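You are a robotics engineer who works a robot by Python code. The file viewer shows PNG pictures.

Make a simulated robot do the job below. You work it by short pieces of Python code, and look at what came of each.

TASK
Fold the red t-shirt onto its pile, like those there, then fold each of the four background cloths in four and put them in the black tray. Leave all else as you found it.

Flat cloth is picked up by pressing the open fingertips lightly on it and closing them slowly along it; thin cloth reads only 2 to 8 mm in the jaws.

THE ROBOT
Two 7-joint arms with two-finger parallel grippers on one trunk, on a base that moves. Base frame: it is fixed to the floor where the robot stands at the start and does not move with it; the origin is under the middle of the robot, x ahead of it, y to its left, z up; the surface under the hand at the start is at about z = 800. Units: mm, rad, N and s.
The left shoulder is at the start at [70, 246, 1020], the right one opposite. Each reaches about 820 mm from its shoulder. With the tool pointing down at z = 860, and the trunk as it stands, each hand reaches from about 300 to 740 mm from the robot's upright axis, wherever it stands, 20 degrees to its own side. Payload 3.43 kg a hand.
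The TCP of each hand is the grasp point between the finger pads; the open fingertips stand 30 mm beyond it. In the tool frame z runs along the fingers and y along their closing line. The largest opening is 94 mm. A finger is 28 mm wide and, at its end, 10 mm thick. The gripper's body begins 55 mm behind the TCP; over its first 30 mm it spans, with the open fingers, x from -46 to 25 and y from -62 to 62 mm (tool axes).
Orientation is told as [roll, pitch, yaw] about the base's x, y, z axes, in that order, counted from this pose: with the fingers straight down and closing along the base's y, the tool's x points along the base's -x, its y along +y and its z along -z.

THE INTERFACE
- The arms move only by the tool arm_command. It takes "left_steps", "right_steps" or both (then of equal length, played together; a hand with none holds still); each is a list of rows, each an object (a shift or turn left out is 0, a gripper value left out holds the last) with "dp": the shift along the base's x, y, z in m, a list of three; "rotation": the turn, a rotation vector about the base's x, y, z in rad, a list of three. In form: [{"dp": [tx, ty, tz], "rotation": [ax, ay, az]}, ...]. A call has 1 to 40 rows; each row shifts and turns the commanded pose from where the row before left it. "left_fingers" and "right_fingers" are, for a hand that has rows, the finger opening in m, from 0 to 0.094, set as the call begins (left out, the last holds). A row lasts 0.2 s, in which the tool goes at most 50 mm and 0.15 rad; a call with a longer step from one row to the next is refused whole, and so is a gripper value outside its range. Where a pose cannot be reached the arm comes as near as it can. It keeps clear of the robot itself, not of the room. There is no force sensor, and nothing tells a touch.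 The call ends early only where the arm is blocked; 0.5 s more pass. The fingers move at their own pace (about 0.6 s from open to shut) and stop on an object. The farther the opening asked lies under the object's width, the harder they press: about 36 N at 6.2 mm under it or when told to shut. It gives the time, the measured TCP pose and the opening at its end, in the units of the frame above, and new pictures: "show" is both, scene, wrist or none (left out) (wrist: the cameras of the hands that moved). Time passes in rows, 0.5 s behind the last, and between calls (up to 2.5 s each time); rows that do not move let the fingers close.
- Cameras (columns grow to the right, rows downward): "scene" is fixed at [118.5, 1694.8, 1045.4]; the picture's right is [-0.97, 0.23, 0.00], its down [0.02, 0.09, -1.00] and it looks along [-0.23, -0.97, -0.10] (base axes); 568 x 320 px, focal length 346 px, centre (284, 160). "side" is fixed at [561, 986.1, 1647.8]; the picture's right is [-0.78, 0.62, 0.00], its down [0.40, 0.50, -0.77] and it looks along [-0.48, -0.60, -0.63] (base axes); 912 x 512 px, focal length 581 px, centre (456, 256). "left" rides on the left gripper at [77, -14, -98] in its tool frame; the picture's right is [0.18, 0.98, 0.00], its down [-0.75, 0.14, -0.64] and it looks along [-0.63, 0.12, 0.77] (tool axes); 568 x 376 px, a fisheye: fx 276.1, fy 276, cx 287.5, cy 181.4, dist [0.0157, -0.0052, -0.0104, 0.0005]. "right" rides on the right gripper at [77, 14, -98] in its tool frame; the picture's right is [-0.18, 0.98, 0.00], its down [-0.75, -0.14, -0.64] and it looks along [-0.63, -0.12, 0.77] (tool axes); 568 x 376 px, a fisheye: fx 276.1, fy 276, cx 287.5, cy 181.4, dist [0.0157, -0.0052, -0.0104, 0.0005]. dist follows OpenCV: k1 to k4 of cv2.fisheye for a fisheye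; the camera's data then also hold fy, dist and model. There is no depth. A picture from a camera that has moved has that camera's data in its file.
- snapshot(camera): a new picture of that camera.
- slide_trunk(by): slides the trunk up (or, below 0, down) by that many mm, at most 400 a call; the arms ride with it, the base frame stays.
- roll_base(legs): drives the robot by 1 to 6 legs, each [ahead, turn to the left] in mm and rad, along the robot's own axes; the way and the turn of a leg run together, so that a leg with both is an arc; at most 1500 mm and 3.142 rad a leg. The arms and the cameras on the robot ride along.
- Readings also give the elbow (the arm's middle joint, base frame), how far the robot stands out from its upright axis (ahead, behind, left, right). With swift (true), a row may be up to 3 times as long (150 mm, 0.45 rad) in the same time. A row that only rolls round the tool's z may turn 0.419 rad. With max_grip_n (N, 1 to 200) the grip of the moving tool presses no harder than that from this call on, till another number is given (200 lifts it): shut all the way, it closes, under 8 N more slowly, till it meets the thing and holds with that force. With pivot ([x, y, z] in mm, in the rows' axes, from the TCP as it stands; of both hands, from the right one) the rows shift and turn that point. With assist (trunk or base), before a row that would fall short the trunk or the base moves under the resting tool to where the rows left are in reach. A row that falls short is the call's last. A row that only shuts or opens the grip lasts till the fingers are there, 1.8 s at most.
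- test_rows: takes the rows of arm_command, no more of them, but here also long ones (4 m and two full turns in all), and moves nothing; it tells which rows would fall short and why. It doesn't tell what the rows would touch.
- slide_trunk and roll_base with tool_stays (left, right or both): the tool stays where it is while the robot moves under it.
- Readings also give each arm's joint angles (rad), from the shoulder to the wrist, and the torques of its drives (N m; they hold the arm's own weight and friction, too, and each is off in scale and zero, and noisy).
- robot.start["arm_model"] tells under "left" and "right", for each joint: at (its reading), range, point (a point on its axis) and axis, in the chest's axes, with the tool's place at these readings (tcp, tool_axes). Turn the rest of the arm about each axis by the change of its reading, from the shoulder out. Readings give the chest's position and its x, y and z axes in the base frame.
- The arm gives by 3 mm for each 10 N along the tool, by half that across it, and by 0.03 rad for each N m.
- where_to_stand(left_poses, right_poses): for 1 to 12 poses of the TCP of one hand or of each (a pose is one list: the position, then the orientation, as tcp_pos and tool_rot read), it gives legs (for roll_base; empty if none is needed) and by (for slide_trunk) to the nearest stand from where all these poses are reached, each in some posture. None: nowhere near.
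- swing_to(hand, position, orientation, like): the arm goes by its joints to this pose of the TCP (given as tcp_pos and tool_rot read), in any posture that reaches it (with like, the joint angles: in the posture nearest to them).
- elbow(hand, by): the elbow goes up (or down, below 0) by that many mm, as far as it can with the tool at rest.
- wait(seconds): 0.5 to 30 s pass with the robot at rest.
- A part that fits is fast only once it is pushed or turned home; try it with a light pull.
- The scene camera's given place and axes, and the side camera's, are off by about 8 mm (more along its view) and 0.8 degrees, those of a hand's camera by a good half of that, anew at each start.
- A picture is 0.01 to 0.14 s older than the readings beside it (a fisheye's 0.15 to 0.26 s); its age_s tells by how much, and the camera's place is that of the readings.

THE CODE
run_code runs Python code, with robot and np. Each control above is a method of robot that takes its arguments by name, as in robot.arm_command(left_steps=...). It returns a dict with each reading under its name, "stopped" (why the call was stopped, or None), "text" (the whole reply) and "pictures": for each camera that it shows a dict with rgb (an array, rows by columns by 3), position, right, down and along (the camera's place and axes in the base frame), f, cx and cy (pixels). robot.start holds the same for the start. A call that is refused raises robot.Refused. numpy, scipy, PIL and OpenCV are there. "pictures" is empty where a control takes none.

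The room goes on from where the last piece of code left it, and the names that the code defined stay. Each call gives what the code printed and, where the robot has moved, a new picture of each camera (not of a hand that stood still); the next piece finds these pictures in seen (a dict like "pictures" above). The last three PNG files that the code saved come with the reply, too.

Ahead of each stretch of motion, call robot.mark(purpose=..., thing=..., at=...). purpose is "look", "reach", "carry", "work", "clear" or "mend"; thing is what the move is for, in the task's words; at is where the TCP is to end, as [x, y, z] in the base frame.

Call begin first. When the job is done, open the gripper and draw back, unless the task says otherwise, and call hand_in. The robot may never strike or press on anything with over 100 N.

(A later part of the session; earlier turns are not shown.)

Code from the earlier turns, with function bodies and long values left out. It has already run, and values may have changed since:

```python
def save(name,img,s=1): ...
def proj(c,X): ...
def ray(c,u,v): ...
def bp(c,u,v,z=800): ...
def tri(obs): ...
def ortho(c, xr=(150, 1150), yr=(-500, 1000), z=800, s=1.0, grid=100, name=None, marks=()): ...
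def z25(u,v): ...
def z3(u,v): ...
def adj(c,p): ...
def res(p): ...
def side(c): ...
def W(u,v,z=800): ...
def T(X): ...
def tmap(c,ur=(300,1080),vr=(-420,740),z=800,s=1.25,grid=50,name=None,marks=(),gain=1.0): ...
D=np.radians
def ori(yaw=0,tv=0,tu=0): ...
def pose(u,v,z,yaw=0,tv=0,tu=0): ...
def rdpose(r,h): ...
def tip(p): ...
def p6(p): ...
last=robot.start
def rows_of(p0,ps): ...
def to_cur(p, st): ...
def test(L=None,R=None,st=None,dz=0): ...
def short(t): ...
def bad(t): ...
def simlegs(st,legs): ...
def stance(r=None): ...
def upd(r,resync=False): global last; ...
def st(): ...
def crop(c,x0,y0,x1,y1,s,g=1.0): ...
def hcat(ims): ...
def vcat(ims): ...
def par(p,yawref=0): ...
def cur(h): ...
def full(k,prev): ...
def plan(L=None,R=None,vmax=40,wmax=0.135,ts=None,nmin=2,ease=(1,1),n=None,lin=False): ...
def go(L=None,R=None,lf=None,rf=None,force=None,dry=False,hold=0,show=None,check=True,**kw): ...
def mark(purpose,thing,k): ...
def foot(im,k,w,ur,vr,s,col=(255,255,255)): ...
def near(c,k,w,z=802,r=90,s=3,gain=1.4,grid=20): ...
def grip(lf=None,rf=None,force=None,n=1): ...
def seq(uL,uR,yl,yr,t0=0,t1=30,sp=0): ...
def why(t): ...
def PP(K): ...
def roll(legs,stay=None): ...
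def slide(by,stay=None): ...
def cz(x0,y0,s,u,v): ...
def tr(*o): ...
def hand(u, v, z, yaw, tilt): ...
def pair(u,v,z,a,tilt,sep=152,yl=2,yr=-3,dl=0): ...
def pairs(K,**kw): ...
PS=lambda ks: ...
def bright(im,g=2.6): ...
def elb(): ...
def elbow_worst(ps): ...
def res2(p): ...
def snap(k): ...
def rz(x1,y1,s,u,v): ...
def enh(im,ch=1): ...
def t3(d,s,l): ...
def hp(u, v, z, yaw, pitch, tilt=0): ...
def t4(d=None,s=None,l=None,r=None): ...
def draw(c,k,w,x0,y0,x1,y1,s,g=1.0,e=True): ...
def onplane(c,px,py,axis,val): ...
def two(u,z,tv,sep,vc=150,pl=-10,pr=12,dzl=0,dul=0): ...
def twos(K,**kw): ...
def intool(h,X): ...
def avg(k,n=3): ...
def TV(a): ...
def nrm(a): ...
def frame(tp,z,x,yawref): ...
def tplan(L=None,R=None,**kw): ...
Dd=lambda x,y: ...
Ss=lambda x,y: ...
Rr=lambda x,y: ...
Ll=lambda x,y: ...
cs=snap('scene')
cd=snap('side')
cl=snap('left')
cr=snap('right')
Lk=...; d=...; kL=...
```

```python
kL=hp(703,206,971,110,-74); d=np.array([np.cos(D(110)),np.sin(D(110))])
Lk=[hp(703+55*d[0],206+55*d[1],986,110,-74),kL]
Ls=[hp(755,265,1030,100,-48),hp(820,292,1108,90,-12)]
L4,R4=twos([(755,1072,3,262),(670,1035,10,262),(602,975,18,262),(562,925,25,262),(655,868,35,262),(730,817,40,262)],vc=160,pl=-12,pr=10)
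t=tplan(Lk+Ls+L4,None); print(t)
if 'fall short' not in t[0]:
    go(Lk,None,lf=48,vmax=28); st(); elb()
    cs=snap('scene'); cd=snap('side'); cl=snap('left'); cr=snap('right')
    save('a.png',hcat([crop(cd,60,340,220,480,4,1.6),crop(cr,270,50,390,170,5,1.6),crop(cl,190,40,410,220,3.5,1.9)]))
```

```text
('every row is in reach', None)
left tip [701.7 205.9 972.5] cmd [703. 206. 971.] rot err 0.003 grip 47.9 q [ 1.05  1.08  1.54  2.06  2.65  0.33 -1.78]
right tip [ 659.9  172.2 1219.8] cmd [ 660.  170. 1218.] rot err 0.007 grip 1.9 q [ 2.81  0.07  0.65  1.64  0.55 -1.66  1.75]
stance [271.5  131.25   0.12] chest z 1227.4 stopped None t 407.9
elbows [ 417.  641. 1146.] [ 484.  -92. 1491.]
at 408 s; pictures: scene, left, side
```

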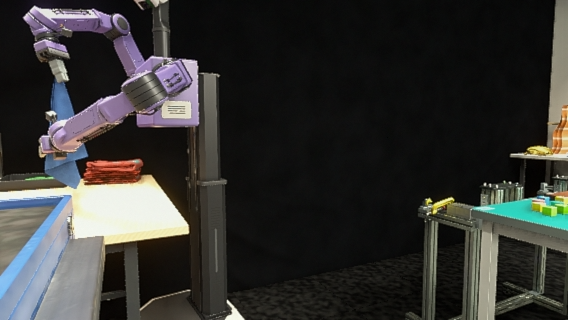

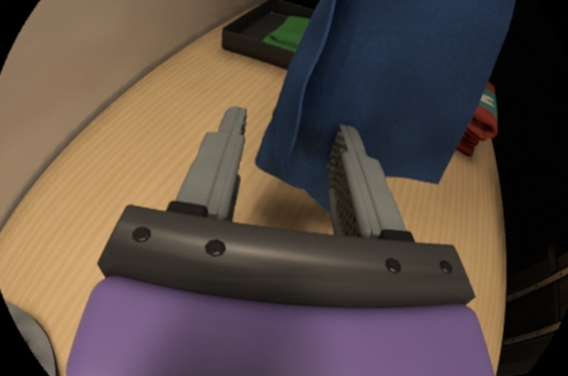

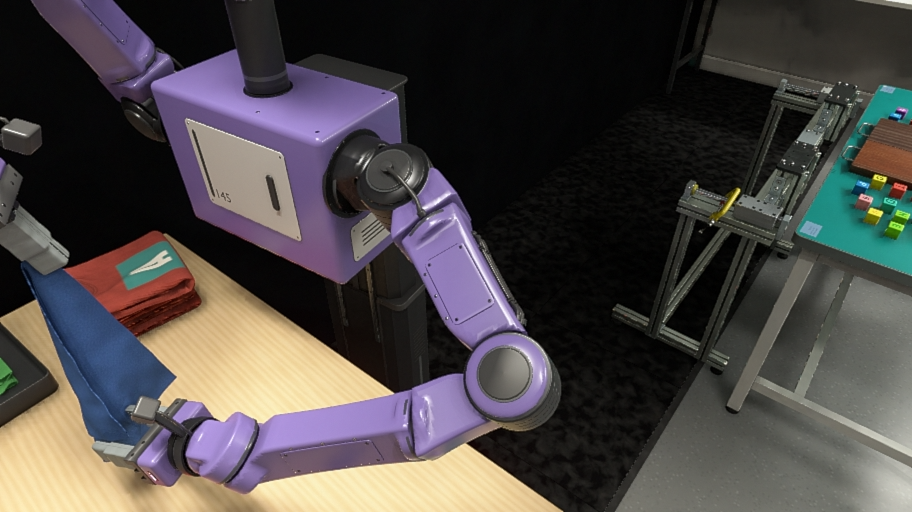

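```python
cd=snap('side'); cl=snap('left'); cr=snap('right')
save('b.png',hcat([crop(cd,60,340,220,480,3.5,1.6),crop(cr,280,40,400,160,4,1.6),crop(cl,220,60,380,220,3.5,1.9)]))
```

```text
at 409 s; pictures: b.png
```

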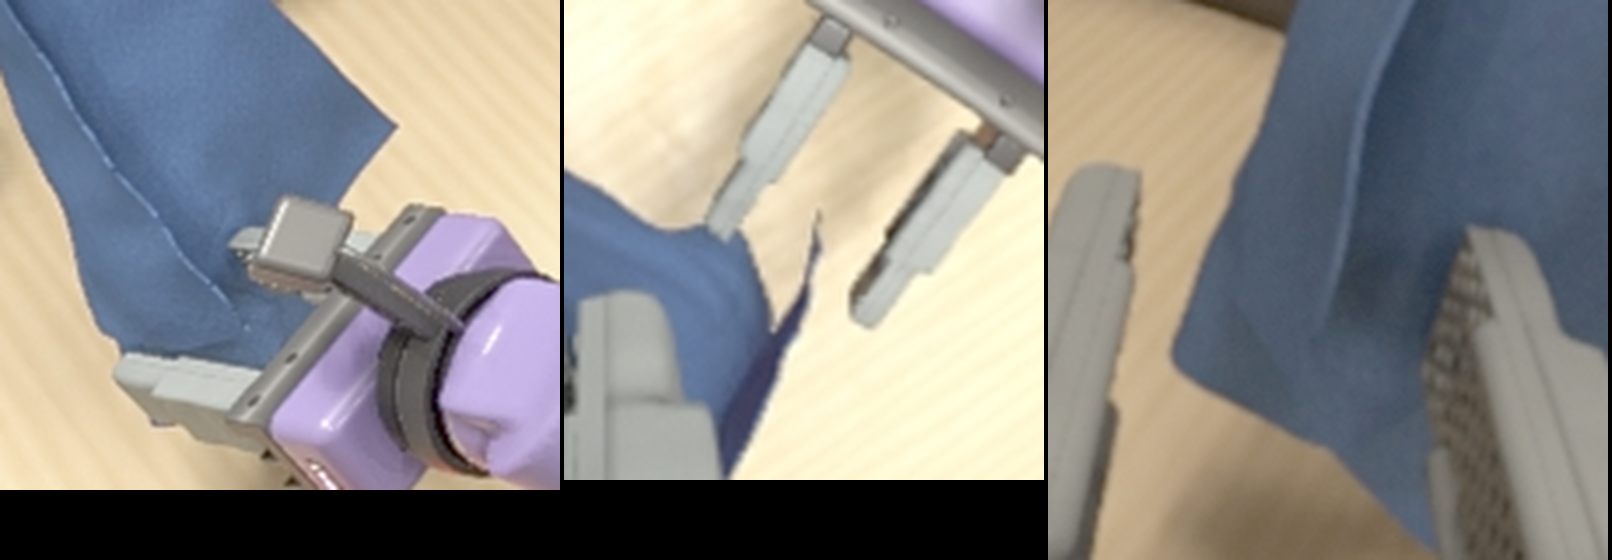

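```python
X,e=tr((cd,cz(60,340,3.5,248,328)),(cr,cz(280,40,4,818-564,212)),(cl,cz(220,60,3.5,1320-1048,335))); print(X,e,intool('left',X))
ti=intool('left',X)
if abs(ti[0])<16 and ti[2]<16:
    grip(0,None,40,n=2); print(last['left_grip_width'])
    Ls=[hp(755,262,1030,100,-48),hp(820,288,1108,90,-14)]
    Rs=[hp(725,115,1195,30,-6),hp(820,30,1108,90,8)]
    pl=plan(Ls,Rs); print([round(np.linalg.norm(a[:3]-b[:3])) for a,b in zip(pl['left'][2],pl['right'][2])])
    t=tplan(Ls,Rs); print(t)
    if 'fall short' not in t[0] and t[1]>-366 and last['left_grip_width']>1.2:
        mark('work','blue background cloth',Ls[-1])
        go(Ls,Rs,hold=2); st(); elb()
        cs=snap('scene'); cl=snap('left'); cr=snap('right')
        save('a.png',hcat([crop(cs,0,80,70,205,7,1.5),crop(cr,200,0,380,240,3.5,1.5),crop(cl,220,0,380,200,3.5,1.8)]))
```

```text
[690.5 226.7 980.2] [5.2 0.6 5.4] [0.9 3.5 5.4]
1.9
[252, 249, 245, 241, 236, 233, 229, 226, 224, 223, 221, 221, 221, 224, 228, 235, 244, 253, 258]
('every row is in reach', -258)
left tip [ 821.3  285.6 1111.8] cmd [ 820.  288. 1108.] rot err 0.002 grip 1.9 q [ 2.09  0.46  1.08  1.36  1.82  1.56 -1.43]
right tip [ 820.3   30.2 1110.1] cmd [ 820.   30. 1108.] rot err 0.008 grip 1.9 q [ 2.26  0.66  0.95  1.63 -0.51 -1.54 -0.26]
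stance [271.5  131.25   0.12] chest z 1227.3 stopped None t 414.1
elbows [ 536.  518. 1346.] [ 585. -239. 1366.]
at 414 s; pictures: scene, right, left, side, a.png
```

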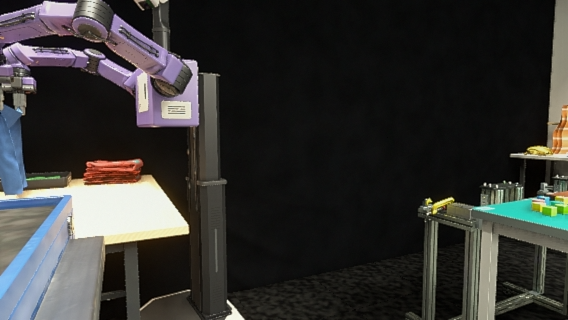

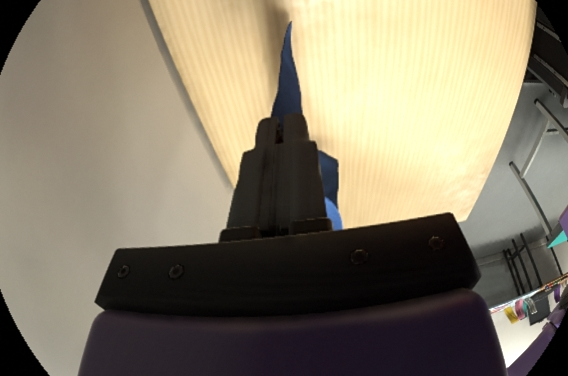

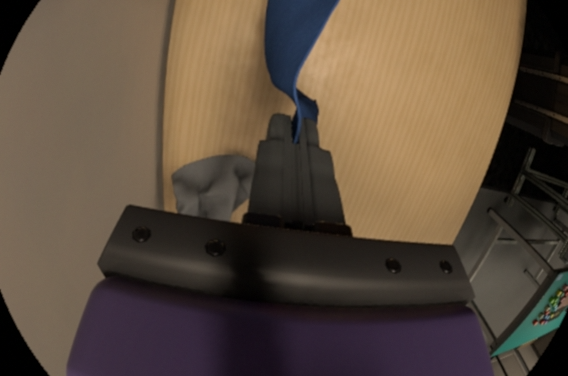

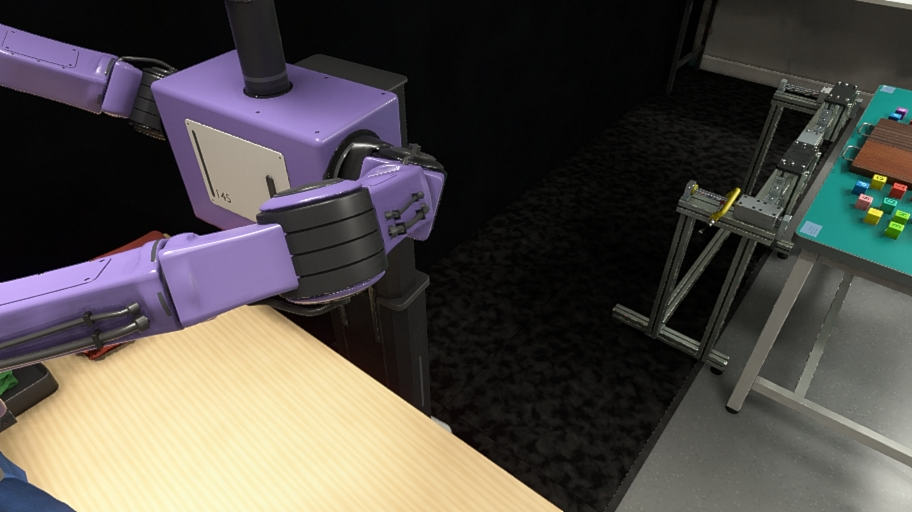

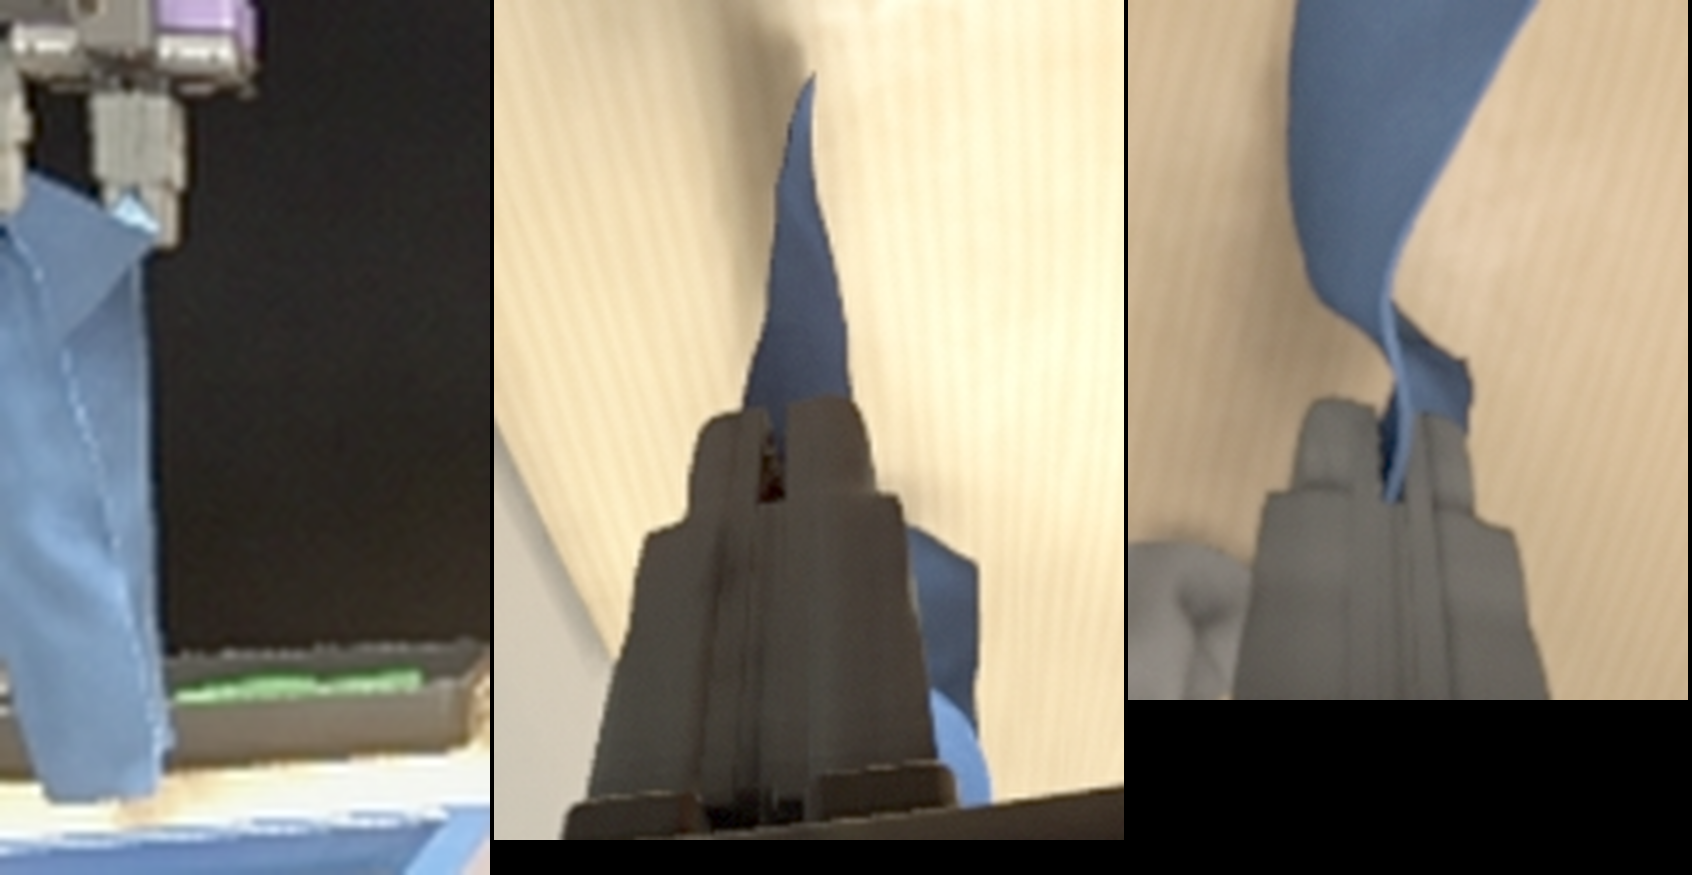

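```python
K=[(755,1072,3,275),(670,1035,10,278),(602,975,18,279),(562,925,25,279)]
L4,R4=twos(K,vc=160,pl=-14,pr=8,dzl=-3)
t=tplan(L4,R4); print(t)
if 'fall short' not in t[0] and t[1]>-366:
    mark('work','blue background cloth',L4[-1])
    go(L4,R4,vmax=30); st(); elb()
    cs=snap('scene'); cd=snap('side'); cl=snap('left'); cr=snap('right')
    save('a.png',hcat([tmap(cl,(520,850),(-60,360),801,1.6,50,gain=1.4),tmap(cr,(520,850),(-60,360),801,1.6,50,gain=1.2)]))
```

```text
('every row is in reach', -326)
left tip [559.8 300.9 925.9] cmd [562.  299.5 922. ] rot err 0.006 grip 1.9 q [ 1.92  0.8   0.85  2.12  1.76  1.28 -1.04]
right tip [563.5  22.5 926.5] cmd [562.   20.5 925. ] rot err 0.004 grip 1.9 q [ 2.03  0.85  0.74  2.27 -0.78 -1.18 -0.07]
stance [271.5  131.25   0.12] chest z 1228.3 stopped None t 419.0
elbows [ 498.  597. 1281.] [ 586. -285. 1299.]
at 419 s; pictures: scene, right, left, side, a.png
```

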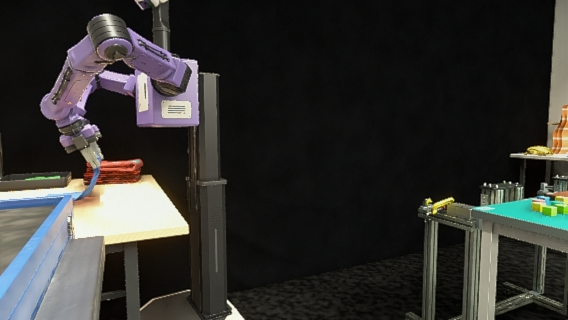

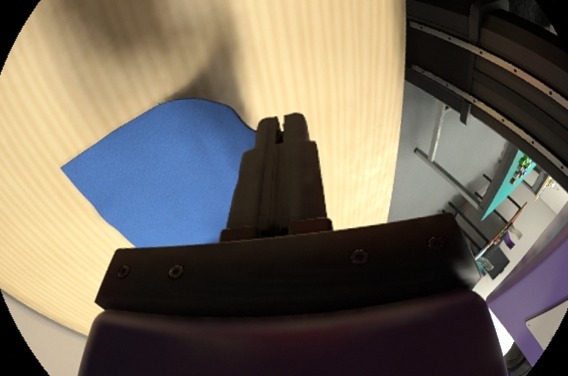

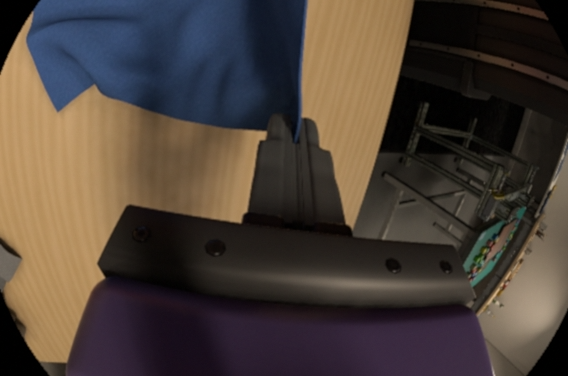

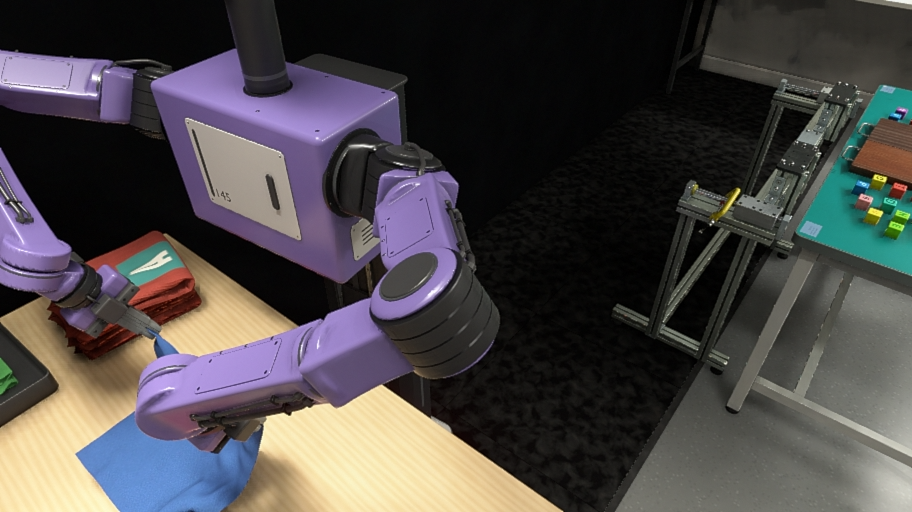

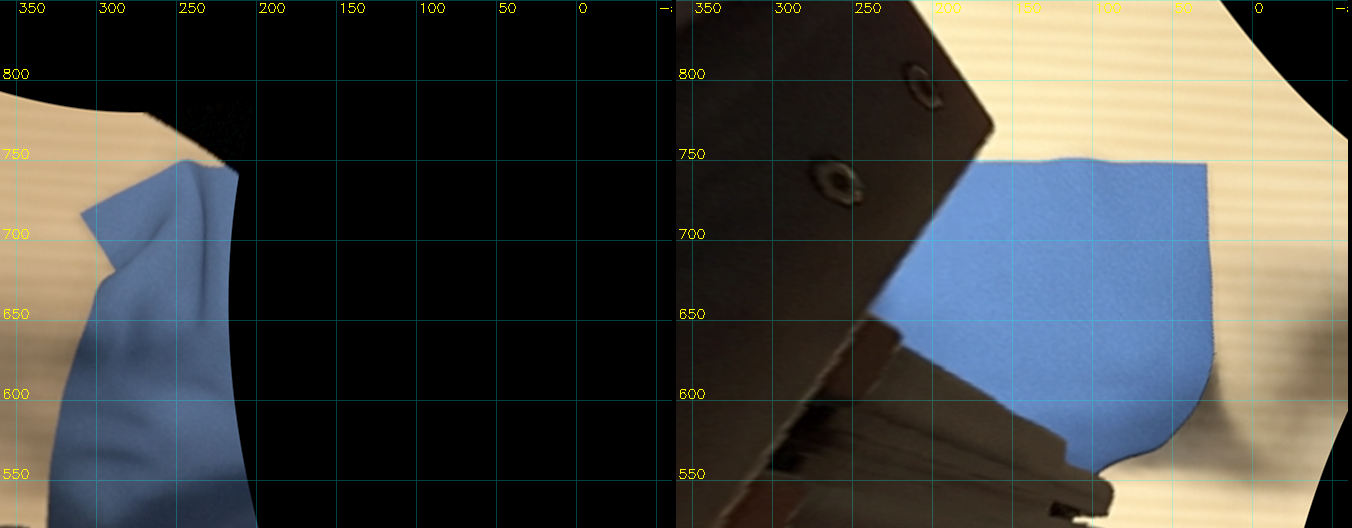

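```python
P=[two(605,912,28,280,vc=166,pl=-14,pr=8),two(662,868,35,282,vc=172,pl=-14,pr=8),two(724,816,40,283,vc=174,pl=-14,pr=8)]
L5=[p[0] for p in P]; R5=[p[1] for p in P]
t=tplan(L5,R5); print(t)
mark('work','blue background cloth',L5[-1])
go(L5,R5,vmax=28); st(); elb()
cs=snap('scene'); cd=snap('side'); cl=snap('left'); cr=snap('right')
save('a.png',hcat([tmap(cl,(540,850),(-60,360),803,1.6,50,gain=1.4),tmap(cr,(540,850),(-60,360),803,1.6,50,gain=1.2)]))
save('b.png',hcat([crop(cl,180,0,420,200,3,1.8),crop(cr,180,0,420,200,3,1.5)]))
```

```text
('every row is in reach', -320)
left tip [723.3 315.3 819. ] cmd [724.  315.5 816. ] rot err 0.008 grip 1.9 q [ 1.41  0.17  0.85  0.75  1.92  1.88 -1.87]
right tip [724.1  32.8 818.5] cmd [724.   32.5 816. ] rot err 0.005 grip 1.9 q [ 1.49  0.4   0.89  1.12 -0.22 -1.65 -0.51]
stance [271.5  131.25   0.12] chest z 1228.8 stopped None t 421.8
elbows [ 588.  448. 1162.] [ 653. -165. 1184.]
at 422 s; pictures: scene, right, left, side, a.png, b.png
```

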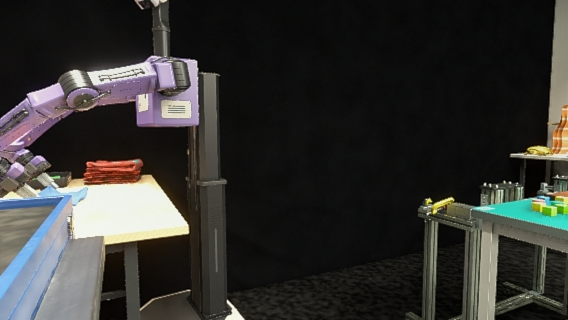

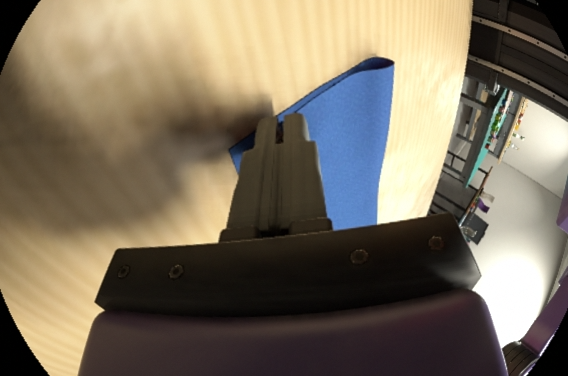

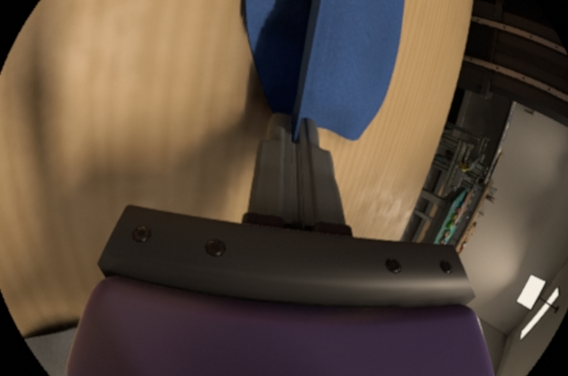

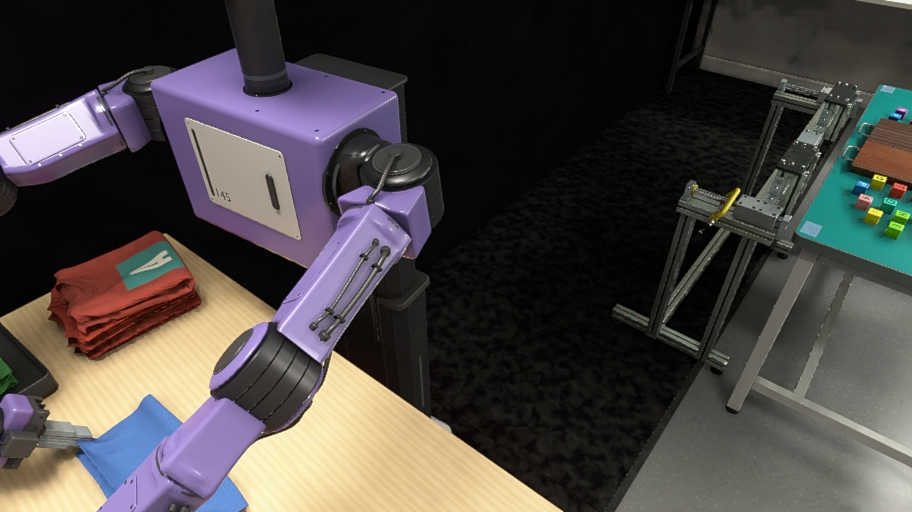

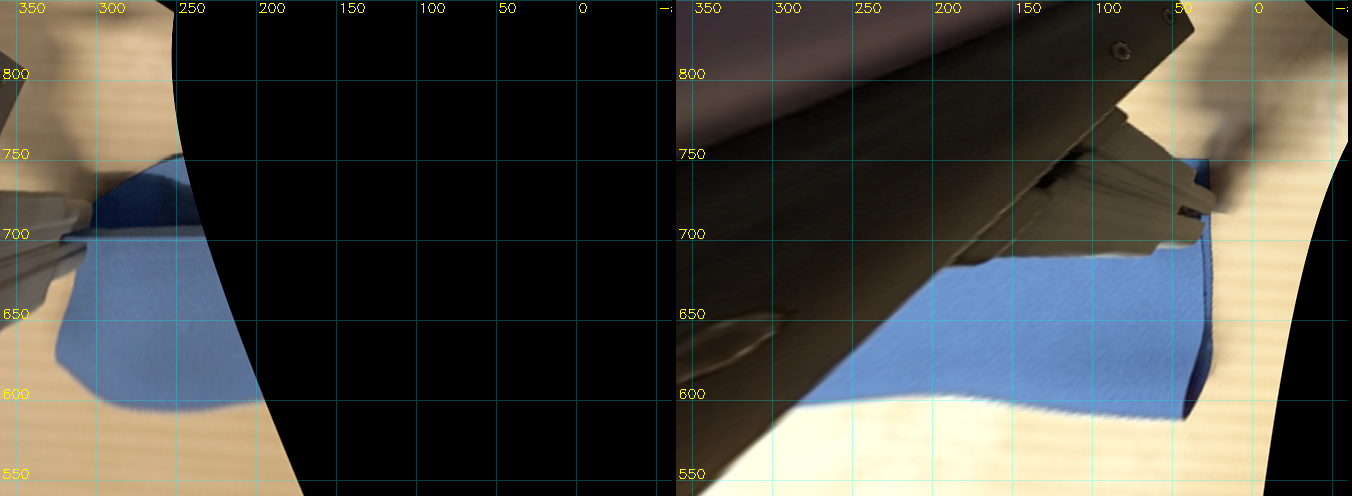

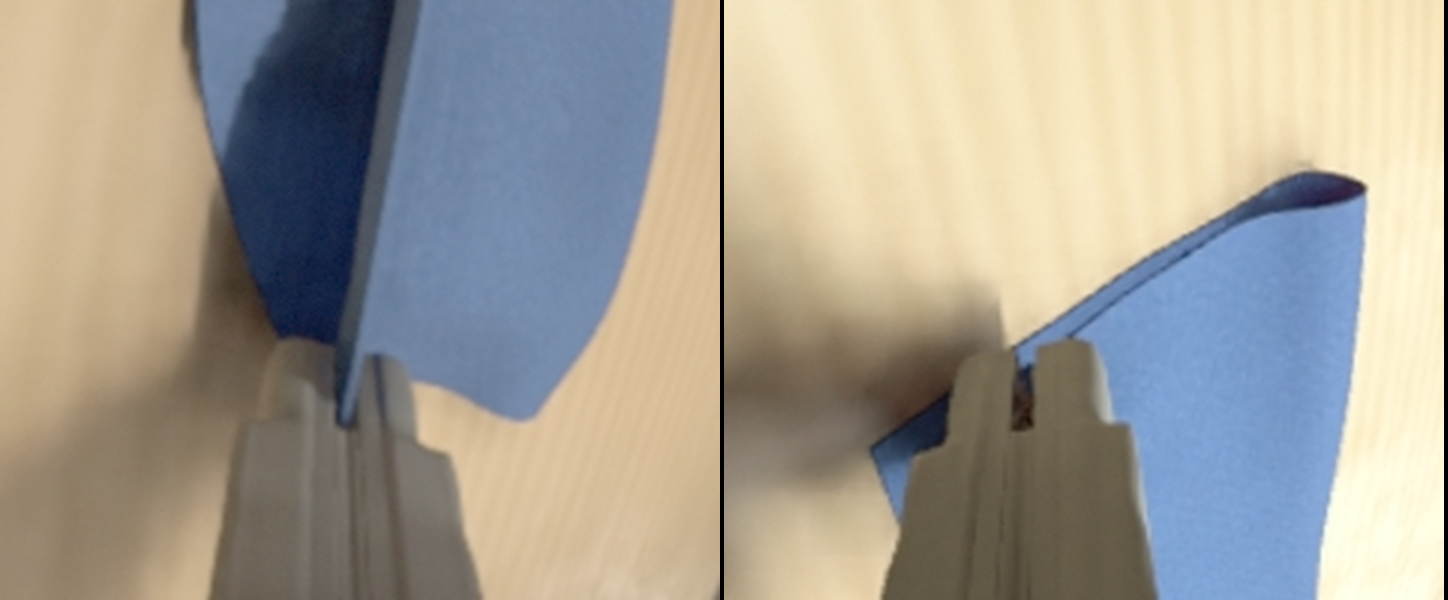

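```python
kw=dict(vc=171,pl=-14,pr=8)
La,Ra=twos([(732,816,39,284)],**kw)
L6,R6=twos([(744,826,36,285),(757,862,24,288)],**kw)
L7=[hp(775,380,930,90,-8,10),hp(820,450,960,90,0,0),hp(840,490,965,90,0,0)]
R7=[hp(742,75,900,60,5,12),hp(705,135,895,20,0,3),hp(682,172,868,0,0)]
t=tplan(La+L6+L7,Ra+R6+R7); print(t)
if 'fall short' not in t[0]:
    go(La,Ra,vmax=12)
    mark('clear','blue background cloth',L6[-1])
    grip(16,16)
    go(L6,R6,vmax=25,ease=(1,0))
    mark('reach','blue background cloth',R7[-1])
    go(L7,R7,lf=60,rf=88,vmax=45,ease=(0,1))
    st(); elb()
    cs=snap('scene'); cd=snap('side'); cl=snap('left'); cr=snap('right')
    save('a.png',hcat([tmap(cd,(540,850),(-40,380),803,1.6,50,gain=1.5),tmap(cr,(540,850),(-40,380),803,1.6,50,gain=1.4)]))
    save('b.png',hcat([crop(cd,50,360,300,512,3.5,1.5),crop(cs,10,160,110,220,6)]))
```

```text
('every row is in reach', -257)
left tip [840.5 491.8 969. ] cmd [840. 490. 965.] rot err 0.006 grip 60.1 q [ 1.94  0.6   0.8   1.24  1.68  1.4  -1.68]
right tip [682.7 174.4 870.9] cmd [682. 172. 868.] rot err 0.006 grip 88.4 q [ 2.17 -0.21  0.56  1.77 -0.55 -0.63  1.41]
stance [271.5  131.25   0.12] chest z 1228.7 stopped None t 427.8
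elbows [ 530.  559. 1296.] [ 602.    0. 1362.]
at 428 s; pictures: scene, right, left, side, a.png, b.png
```

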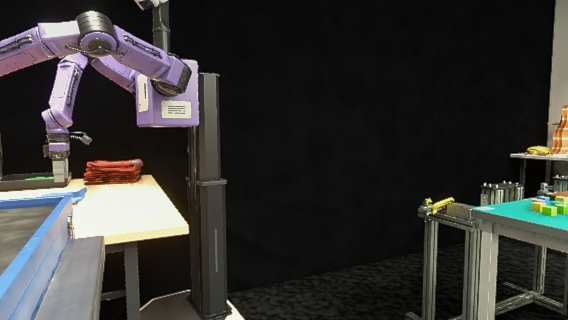

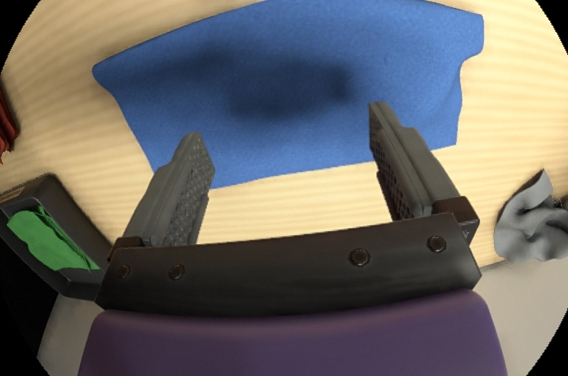

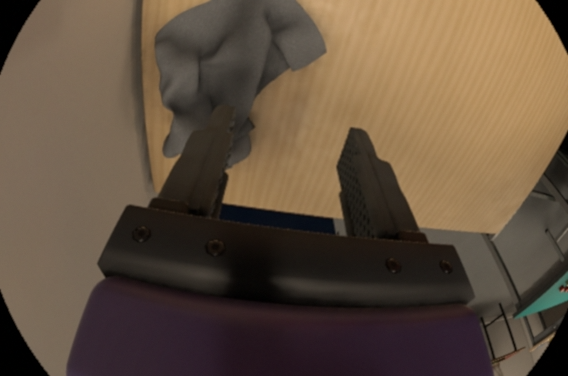

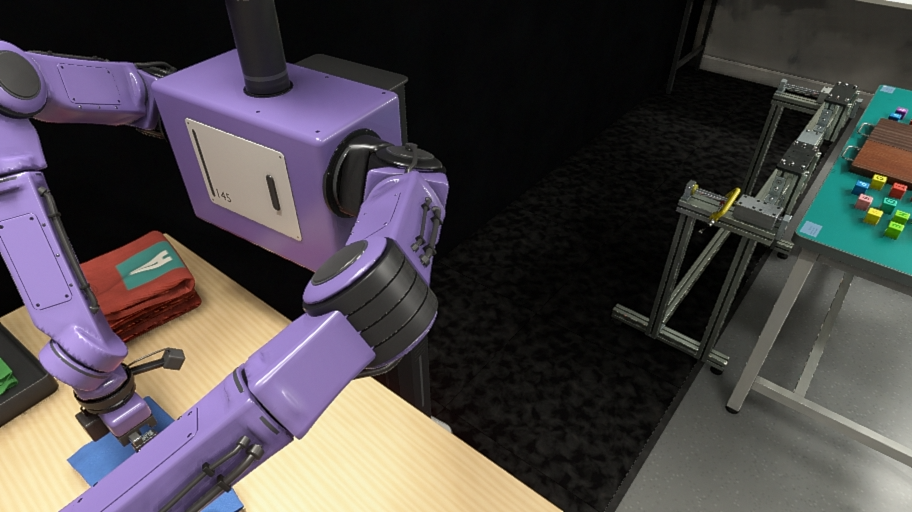

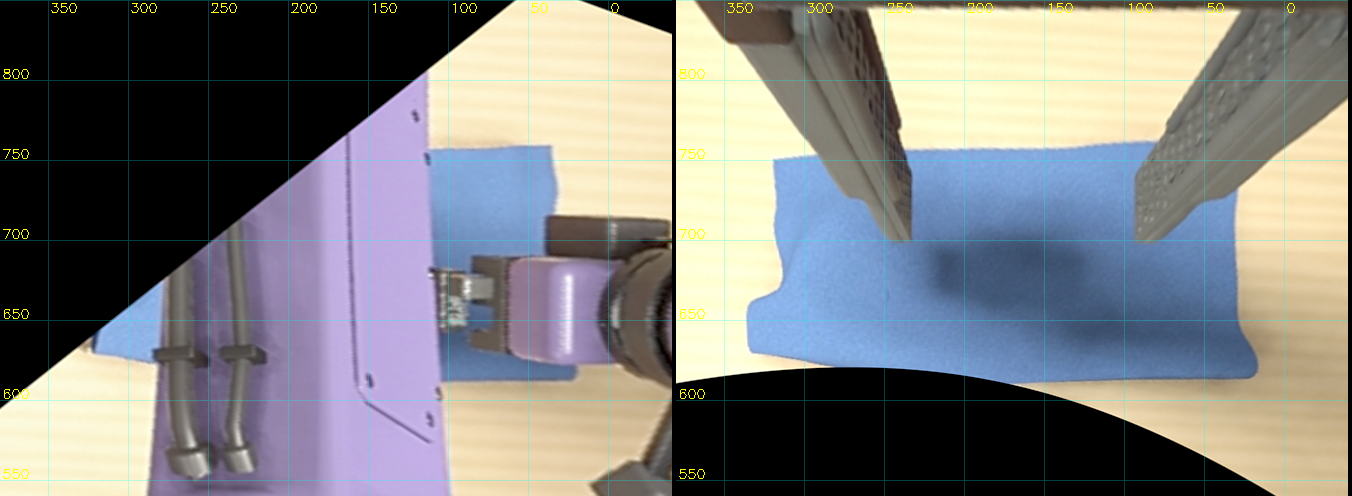

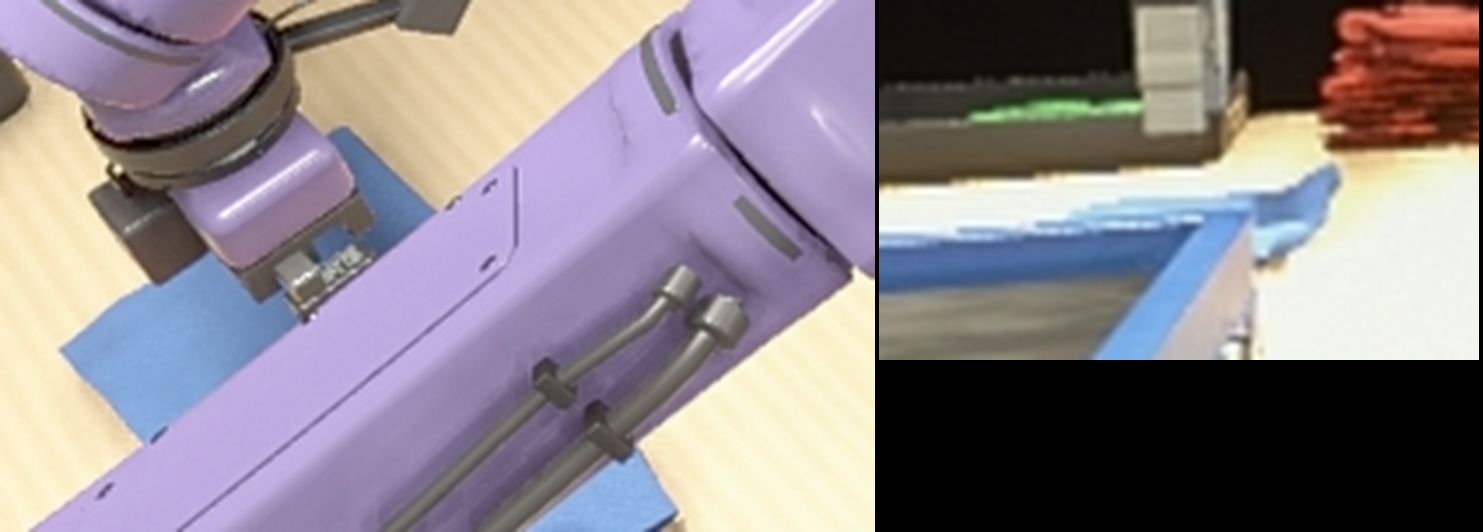

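```python
k=hp(688,171,798,0,0)
mark('reach','blue background cloth',k)
go(None,[hp(688,171,825,0,0),k],vmax=22); st()
mark('work','blue background cloth',k)
grip(None,0,7.5); print(last['right_grip_width'],last['clock'])
cs=snap('scene'); cd=snap('side'); cr=snap('right')
save('a.png',hcat([crop(cr,0,0,568,260,1.8,1.4),tmap(cr,(560,800),(-20,360),803,1.9,50,gain=1.4)]))
```

```text
left tip [841.  491.4 969.6] cmd [840. 490. 965.] rot err 0.005 grip 60.1 q [ 1.95  0.61  0.8   1.24  1.68  1.4  -1.67]
right tip [686.4 171.9 802.9] cmd [688. 171. 798.] rot err 0.001 grip 87.4 q [ 1.96 -0.25  0.48  1.65 -0.7  -0.56  1.47]
stance [271.5  131.25   0.12] chest z 1228.3 stopped None t 429.7
16.0 435.1
at 435 s; pictures: scene, right, side, a.png
```

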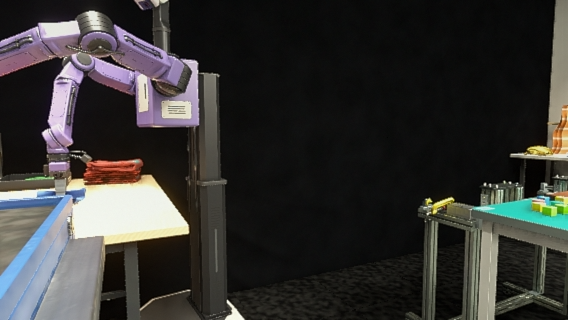

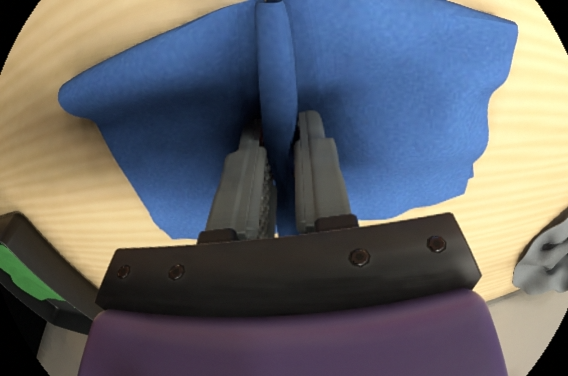

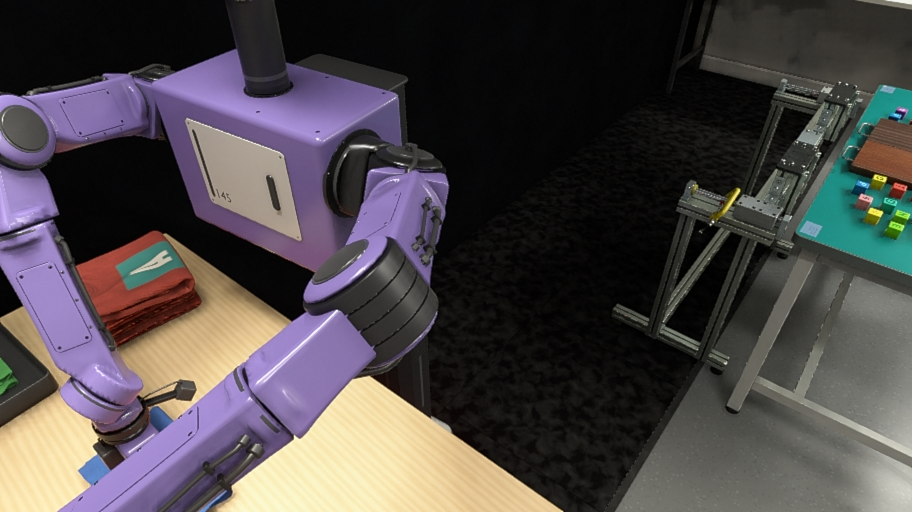

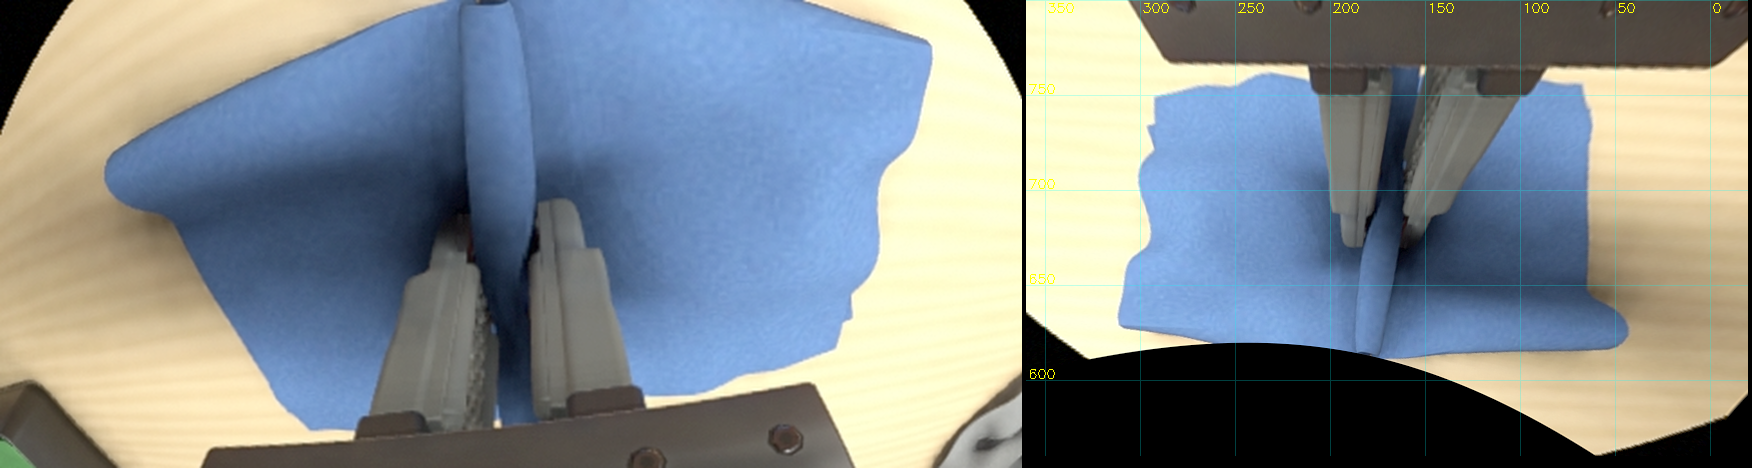

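```python
R8=[hp(688,171,845,0,0),hp(745,110,948,0,0)]
grip(None,0,40,n=3); print(last['right_grip_width'])
mark('carry','blue background cloth',hp(826,-270,838,0,0,20))
go(None,R8,vmax=28)
st(); elb()
cs=snap('scene'); cd=snap('side'); cr=snap('right')
save('b.png',hcat([crop(cd,0,330,200,512,3.5,1.5),crop(cs,10,130,90,210,8,1.4),crop(cr,200,0,380,160,3,1.5)]))
```

```text
6.4
left tip [841.3 491.4 969.4] cmd [840. 490. 965.] rot err 0.005 grip 60.1 q [ 1.94  0.61  0.8   1.24  1.68  1.4  -1.67]
right tip [744.5 112.7 948.3] cmd [745. 110. 948.] rot err 0.008 grip 6.4 q [ 2.27  0.12  0.58  1.79 -0.54 -0.89  1.3 ]
stance [271.5  131.25   0.12] chest z 1229.6 stopped None t 438.2
elbows [ 531.  559. 1298.] [ 609.  -93. 1393.]
at 439 s; pictures: scene, right, side, b.png
```

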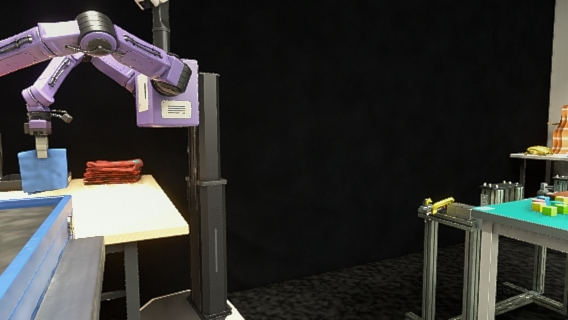

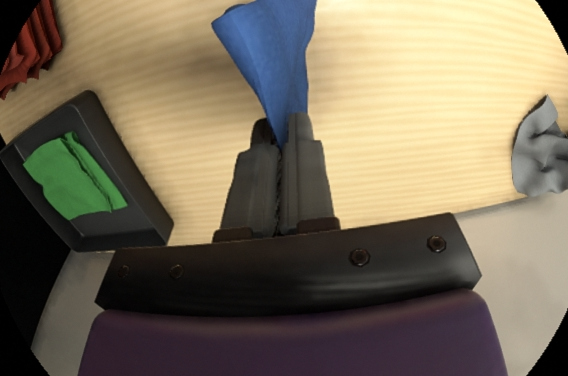

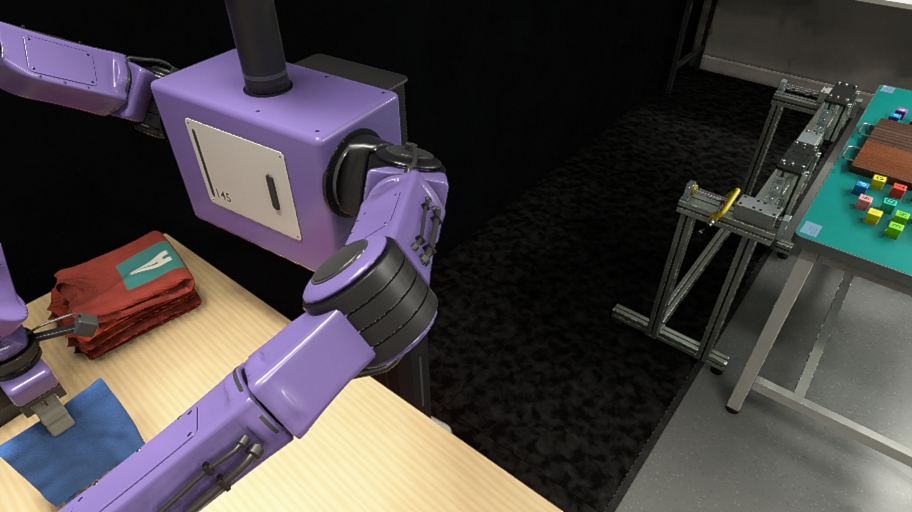

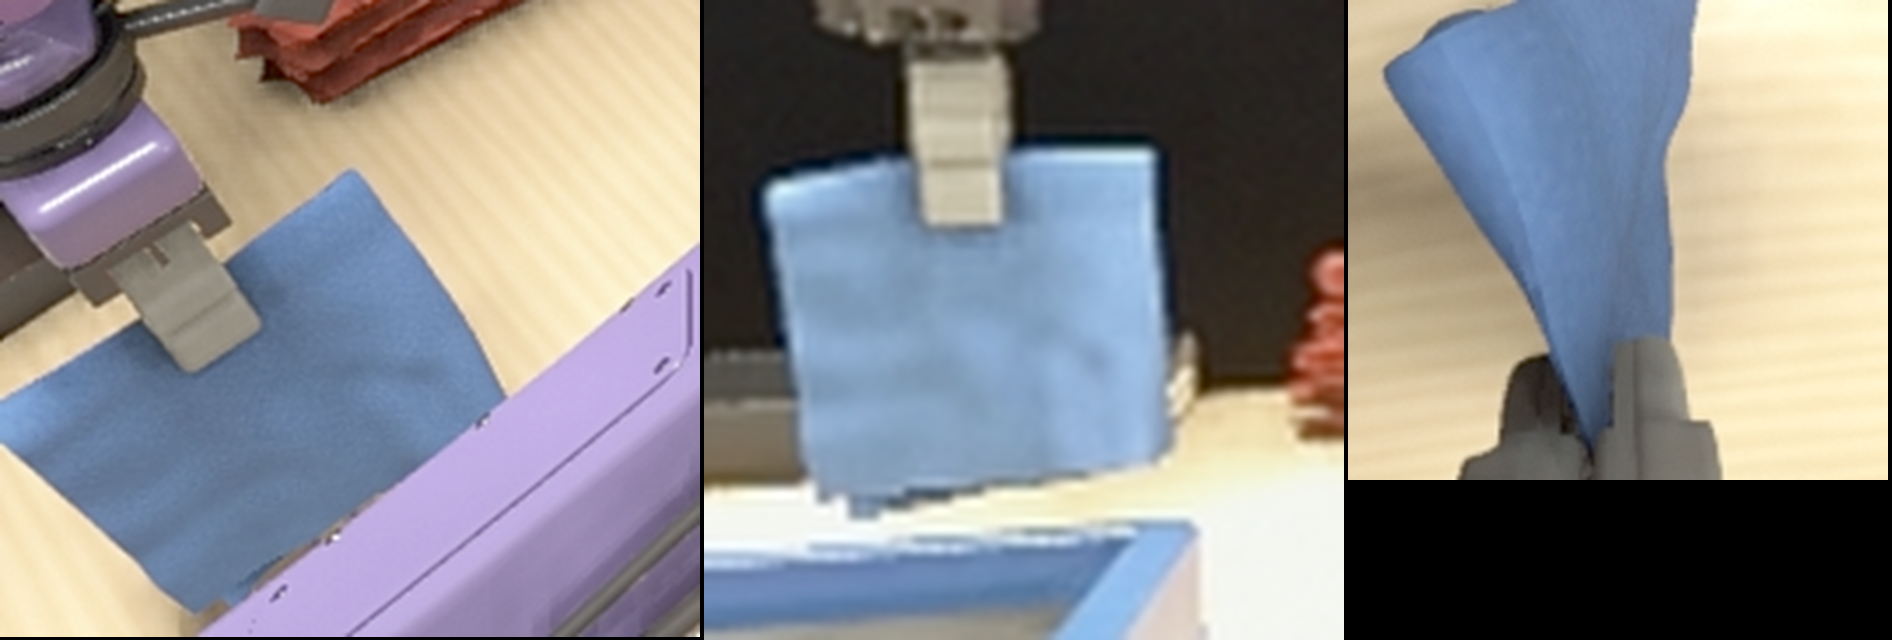

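```python
R9=[hp(822,20,945,0,0),hp(836,-60,922,0,0),hp(836,-125,900,0,0),hp(836,-195,882,0,0),hp(836,-240,868,0,0,5),hp(836,-266,850,0,0,14),hp(836,-274,836,0,0,22)]
t=tplan(None,R9); print(t)
if 'fall short' not in t[0] and t[1]>-366:
    go(None,R9,vmax=28); st(); elb()
    cr=avg('right')
    save('a.png',crop(cr,100,0,568,260,2.5,2.0))
    save('b.png',tmap(cr,(680,980),(-380,-80),815,2.5,50,gain=2.0))
```

```text
('every row is in reach', -349)
left tip [841.4 491.2 969.5] cmd [840. 490. 965.] rot err 0.005 grip 60.1 q [ 1.94  0.61  0.8   1.24  1.68  1.4  -1.67]
right tip [ 834.5 -272.6  836.7] cmd [ 836. -274.  836.] rot err 0.003 grip 6.3 q [ 1.74  1.04  0.62  1.12 -0.28 -1.15  0.02]
stance [271.5  131.25   0.12] chest z 1229.6 stopped None t 443.8
elbows [ 531.  559. 1298.] [ 560. -326. 1229.]
at 444 s; pictures: scene, right, side, a.png, b.png
```

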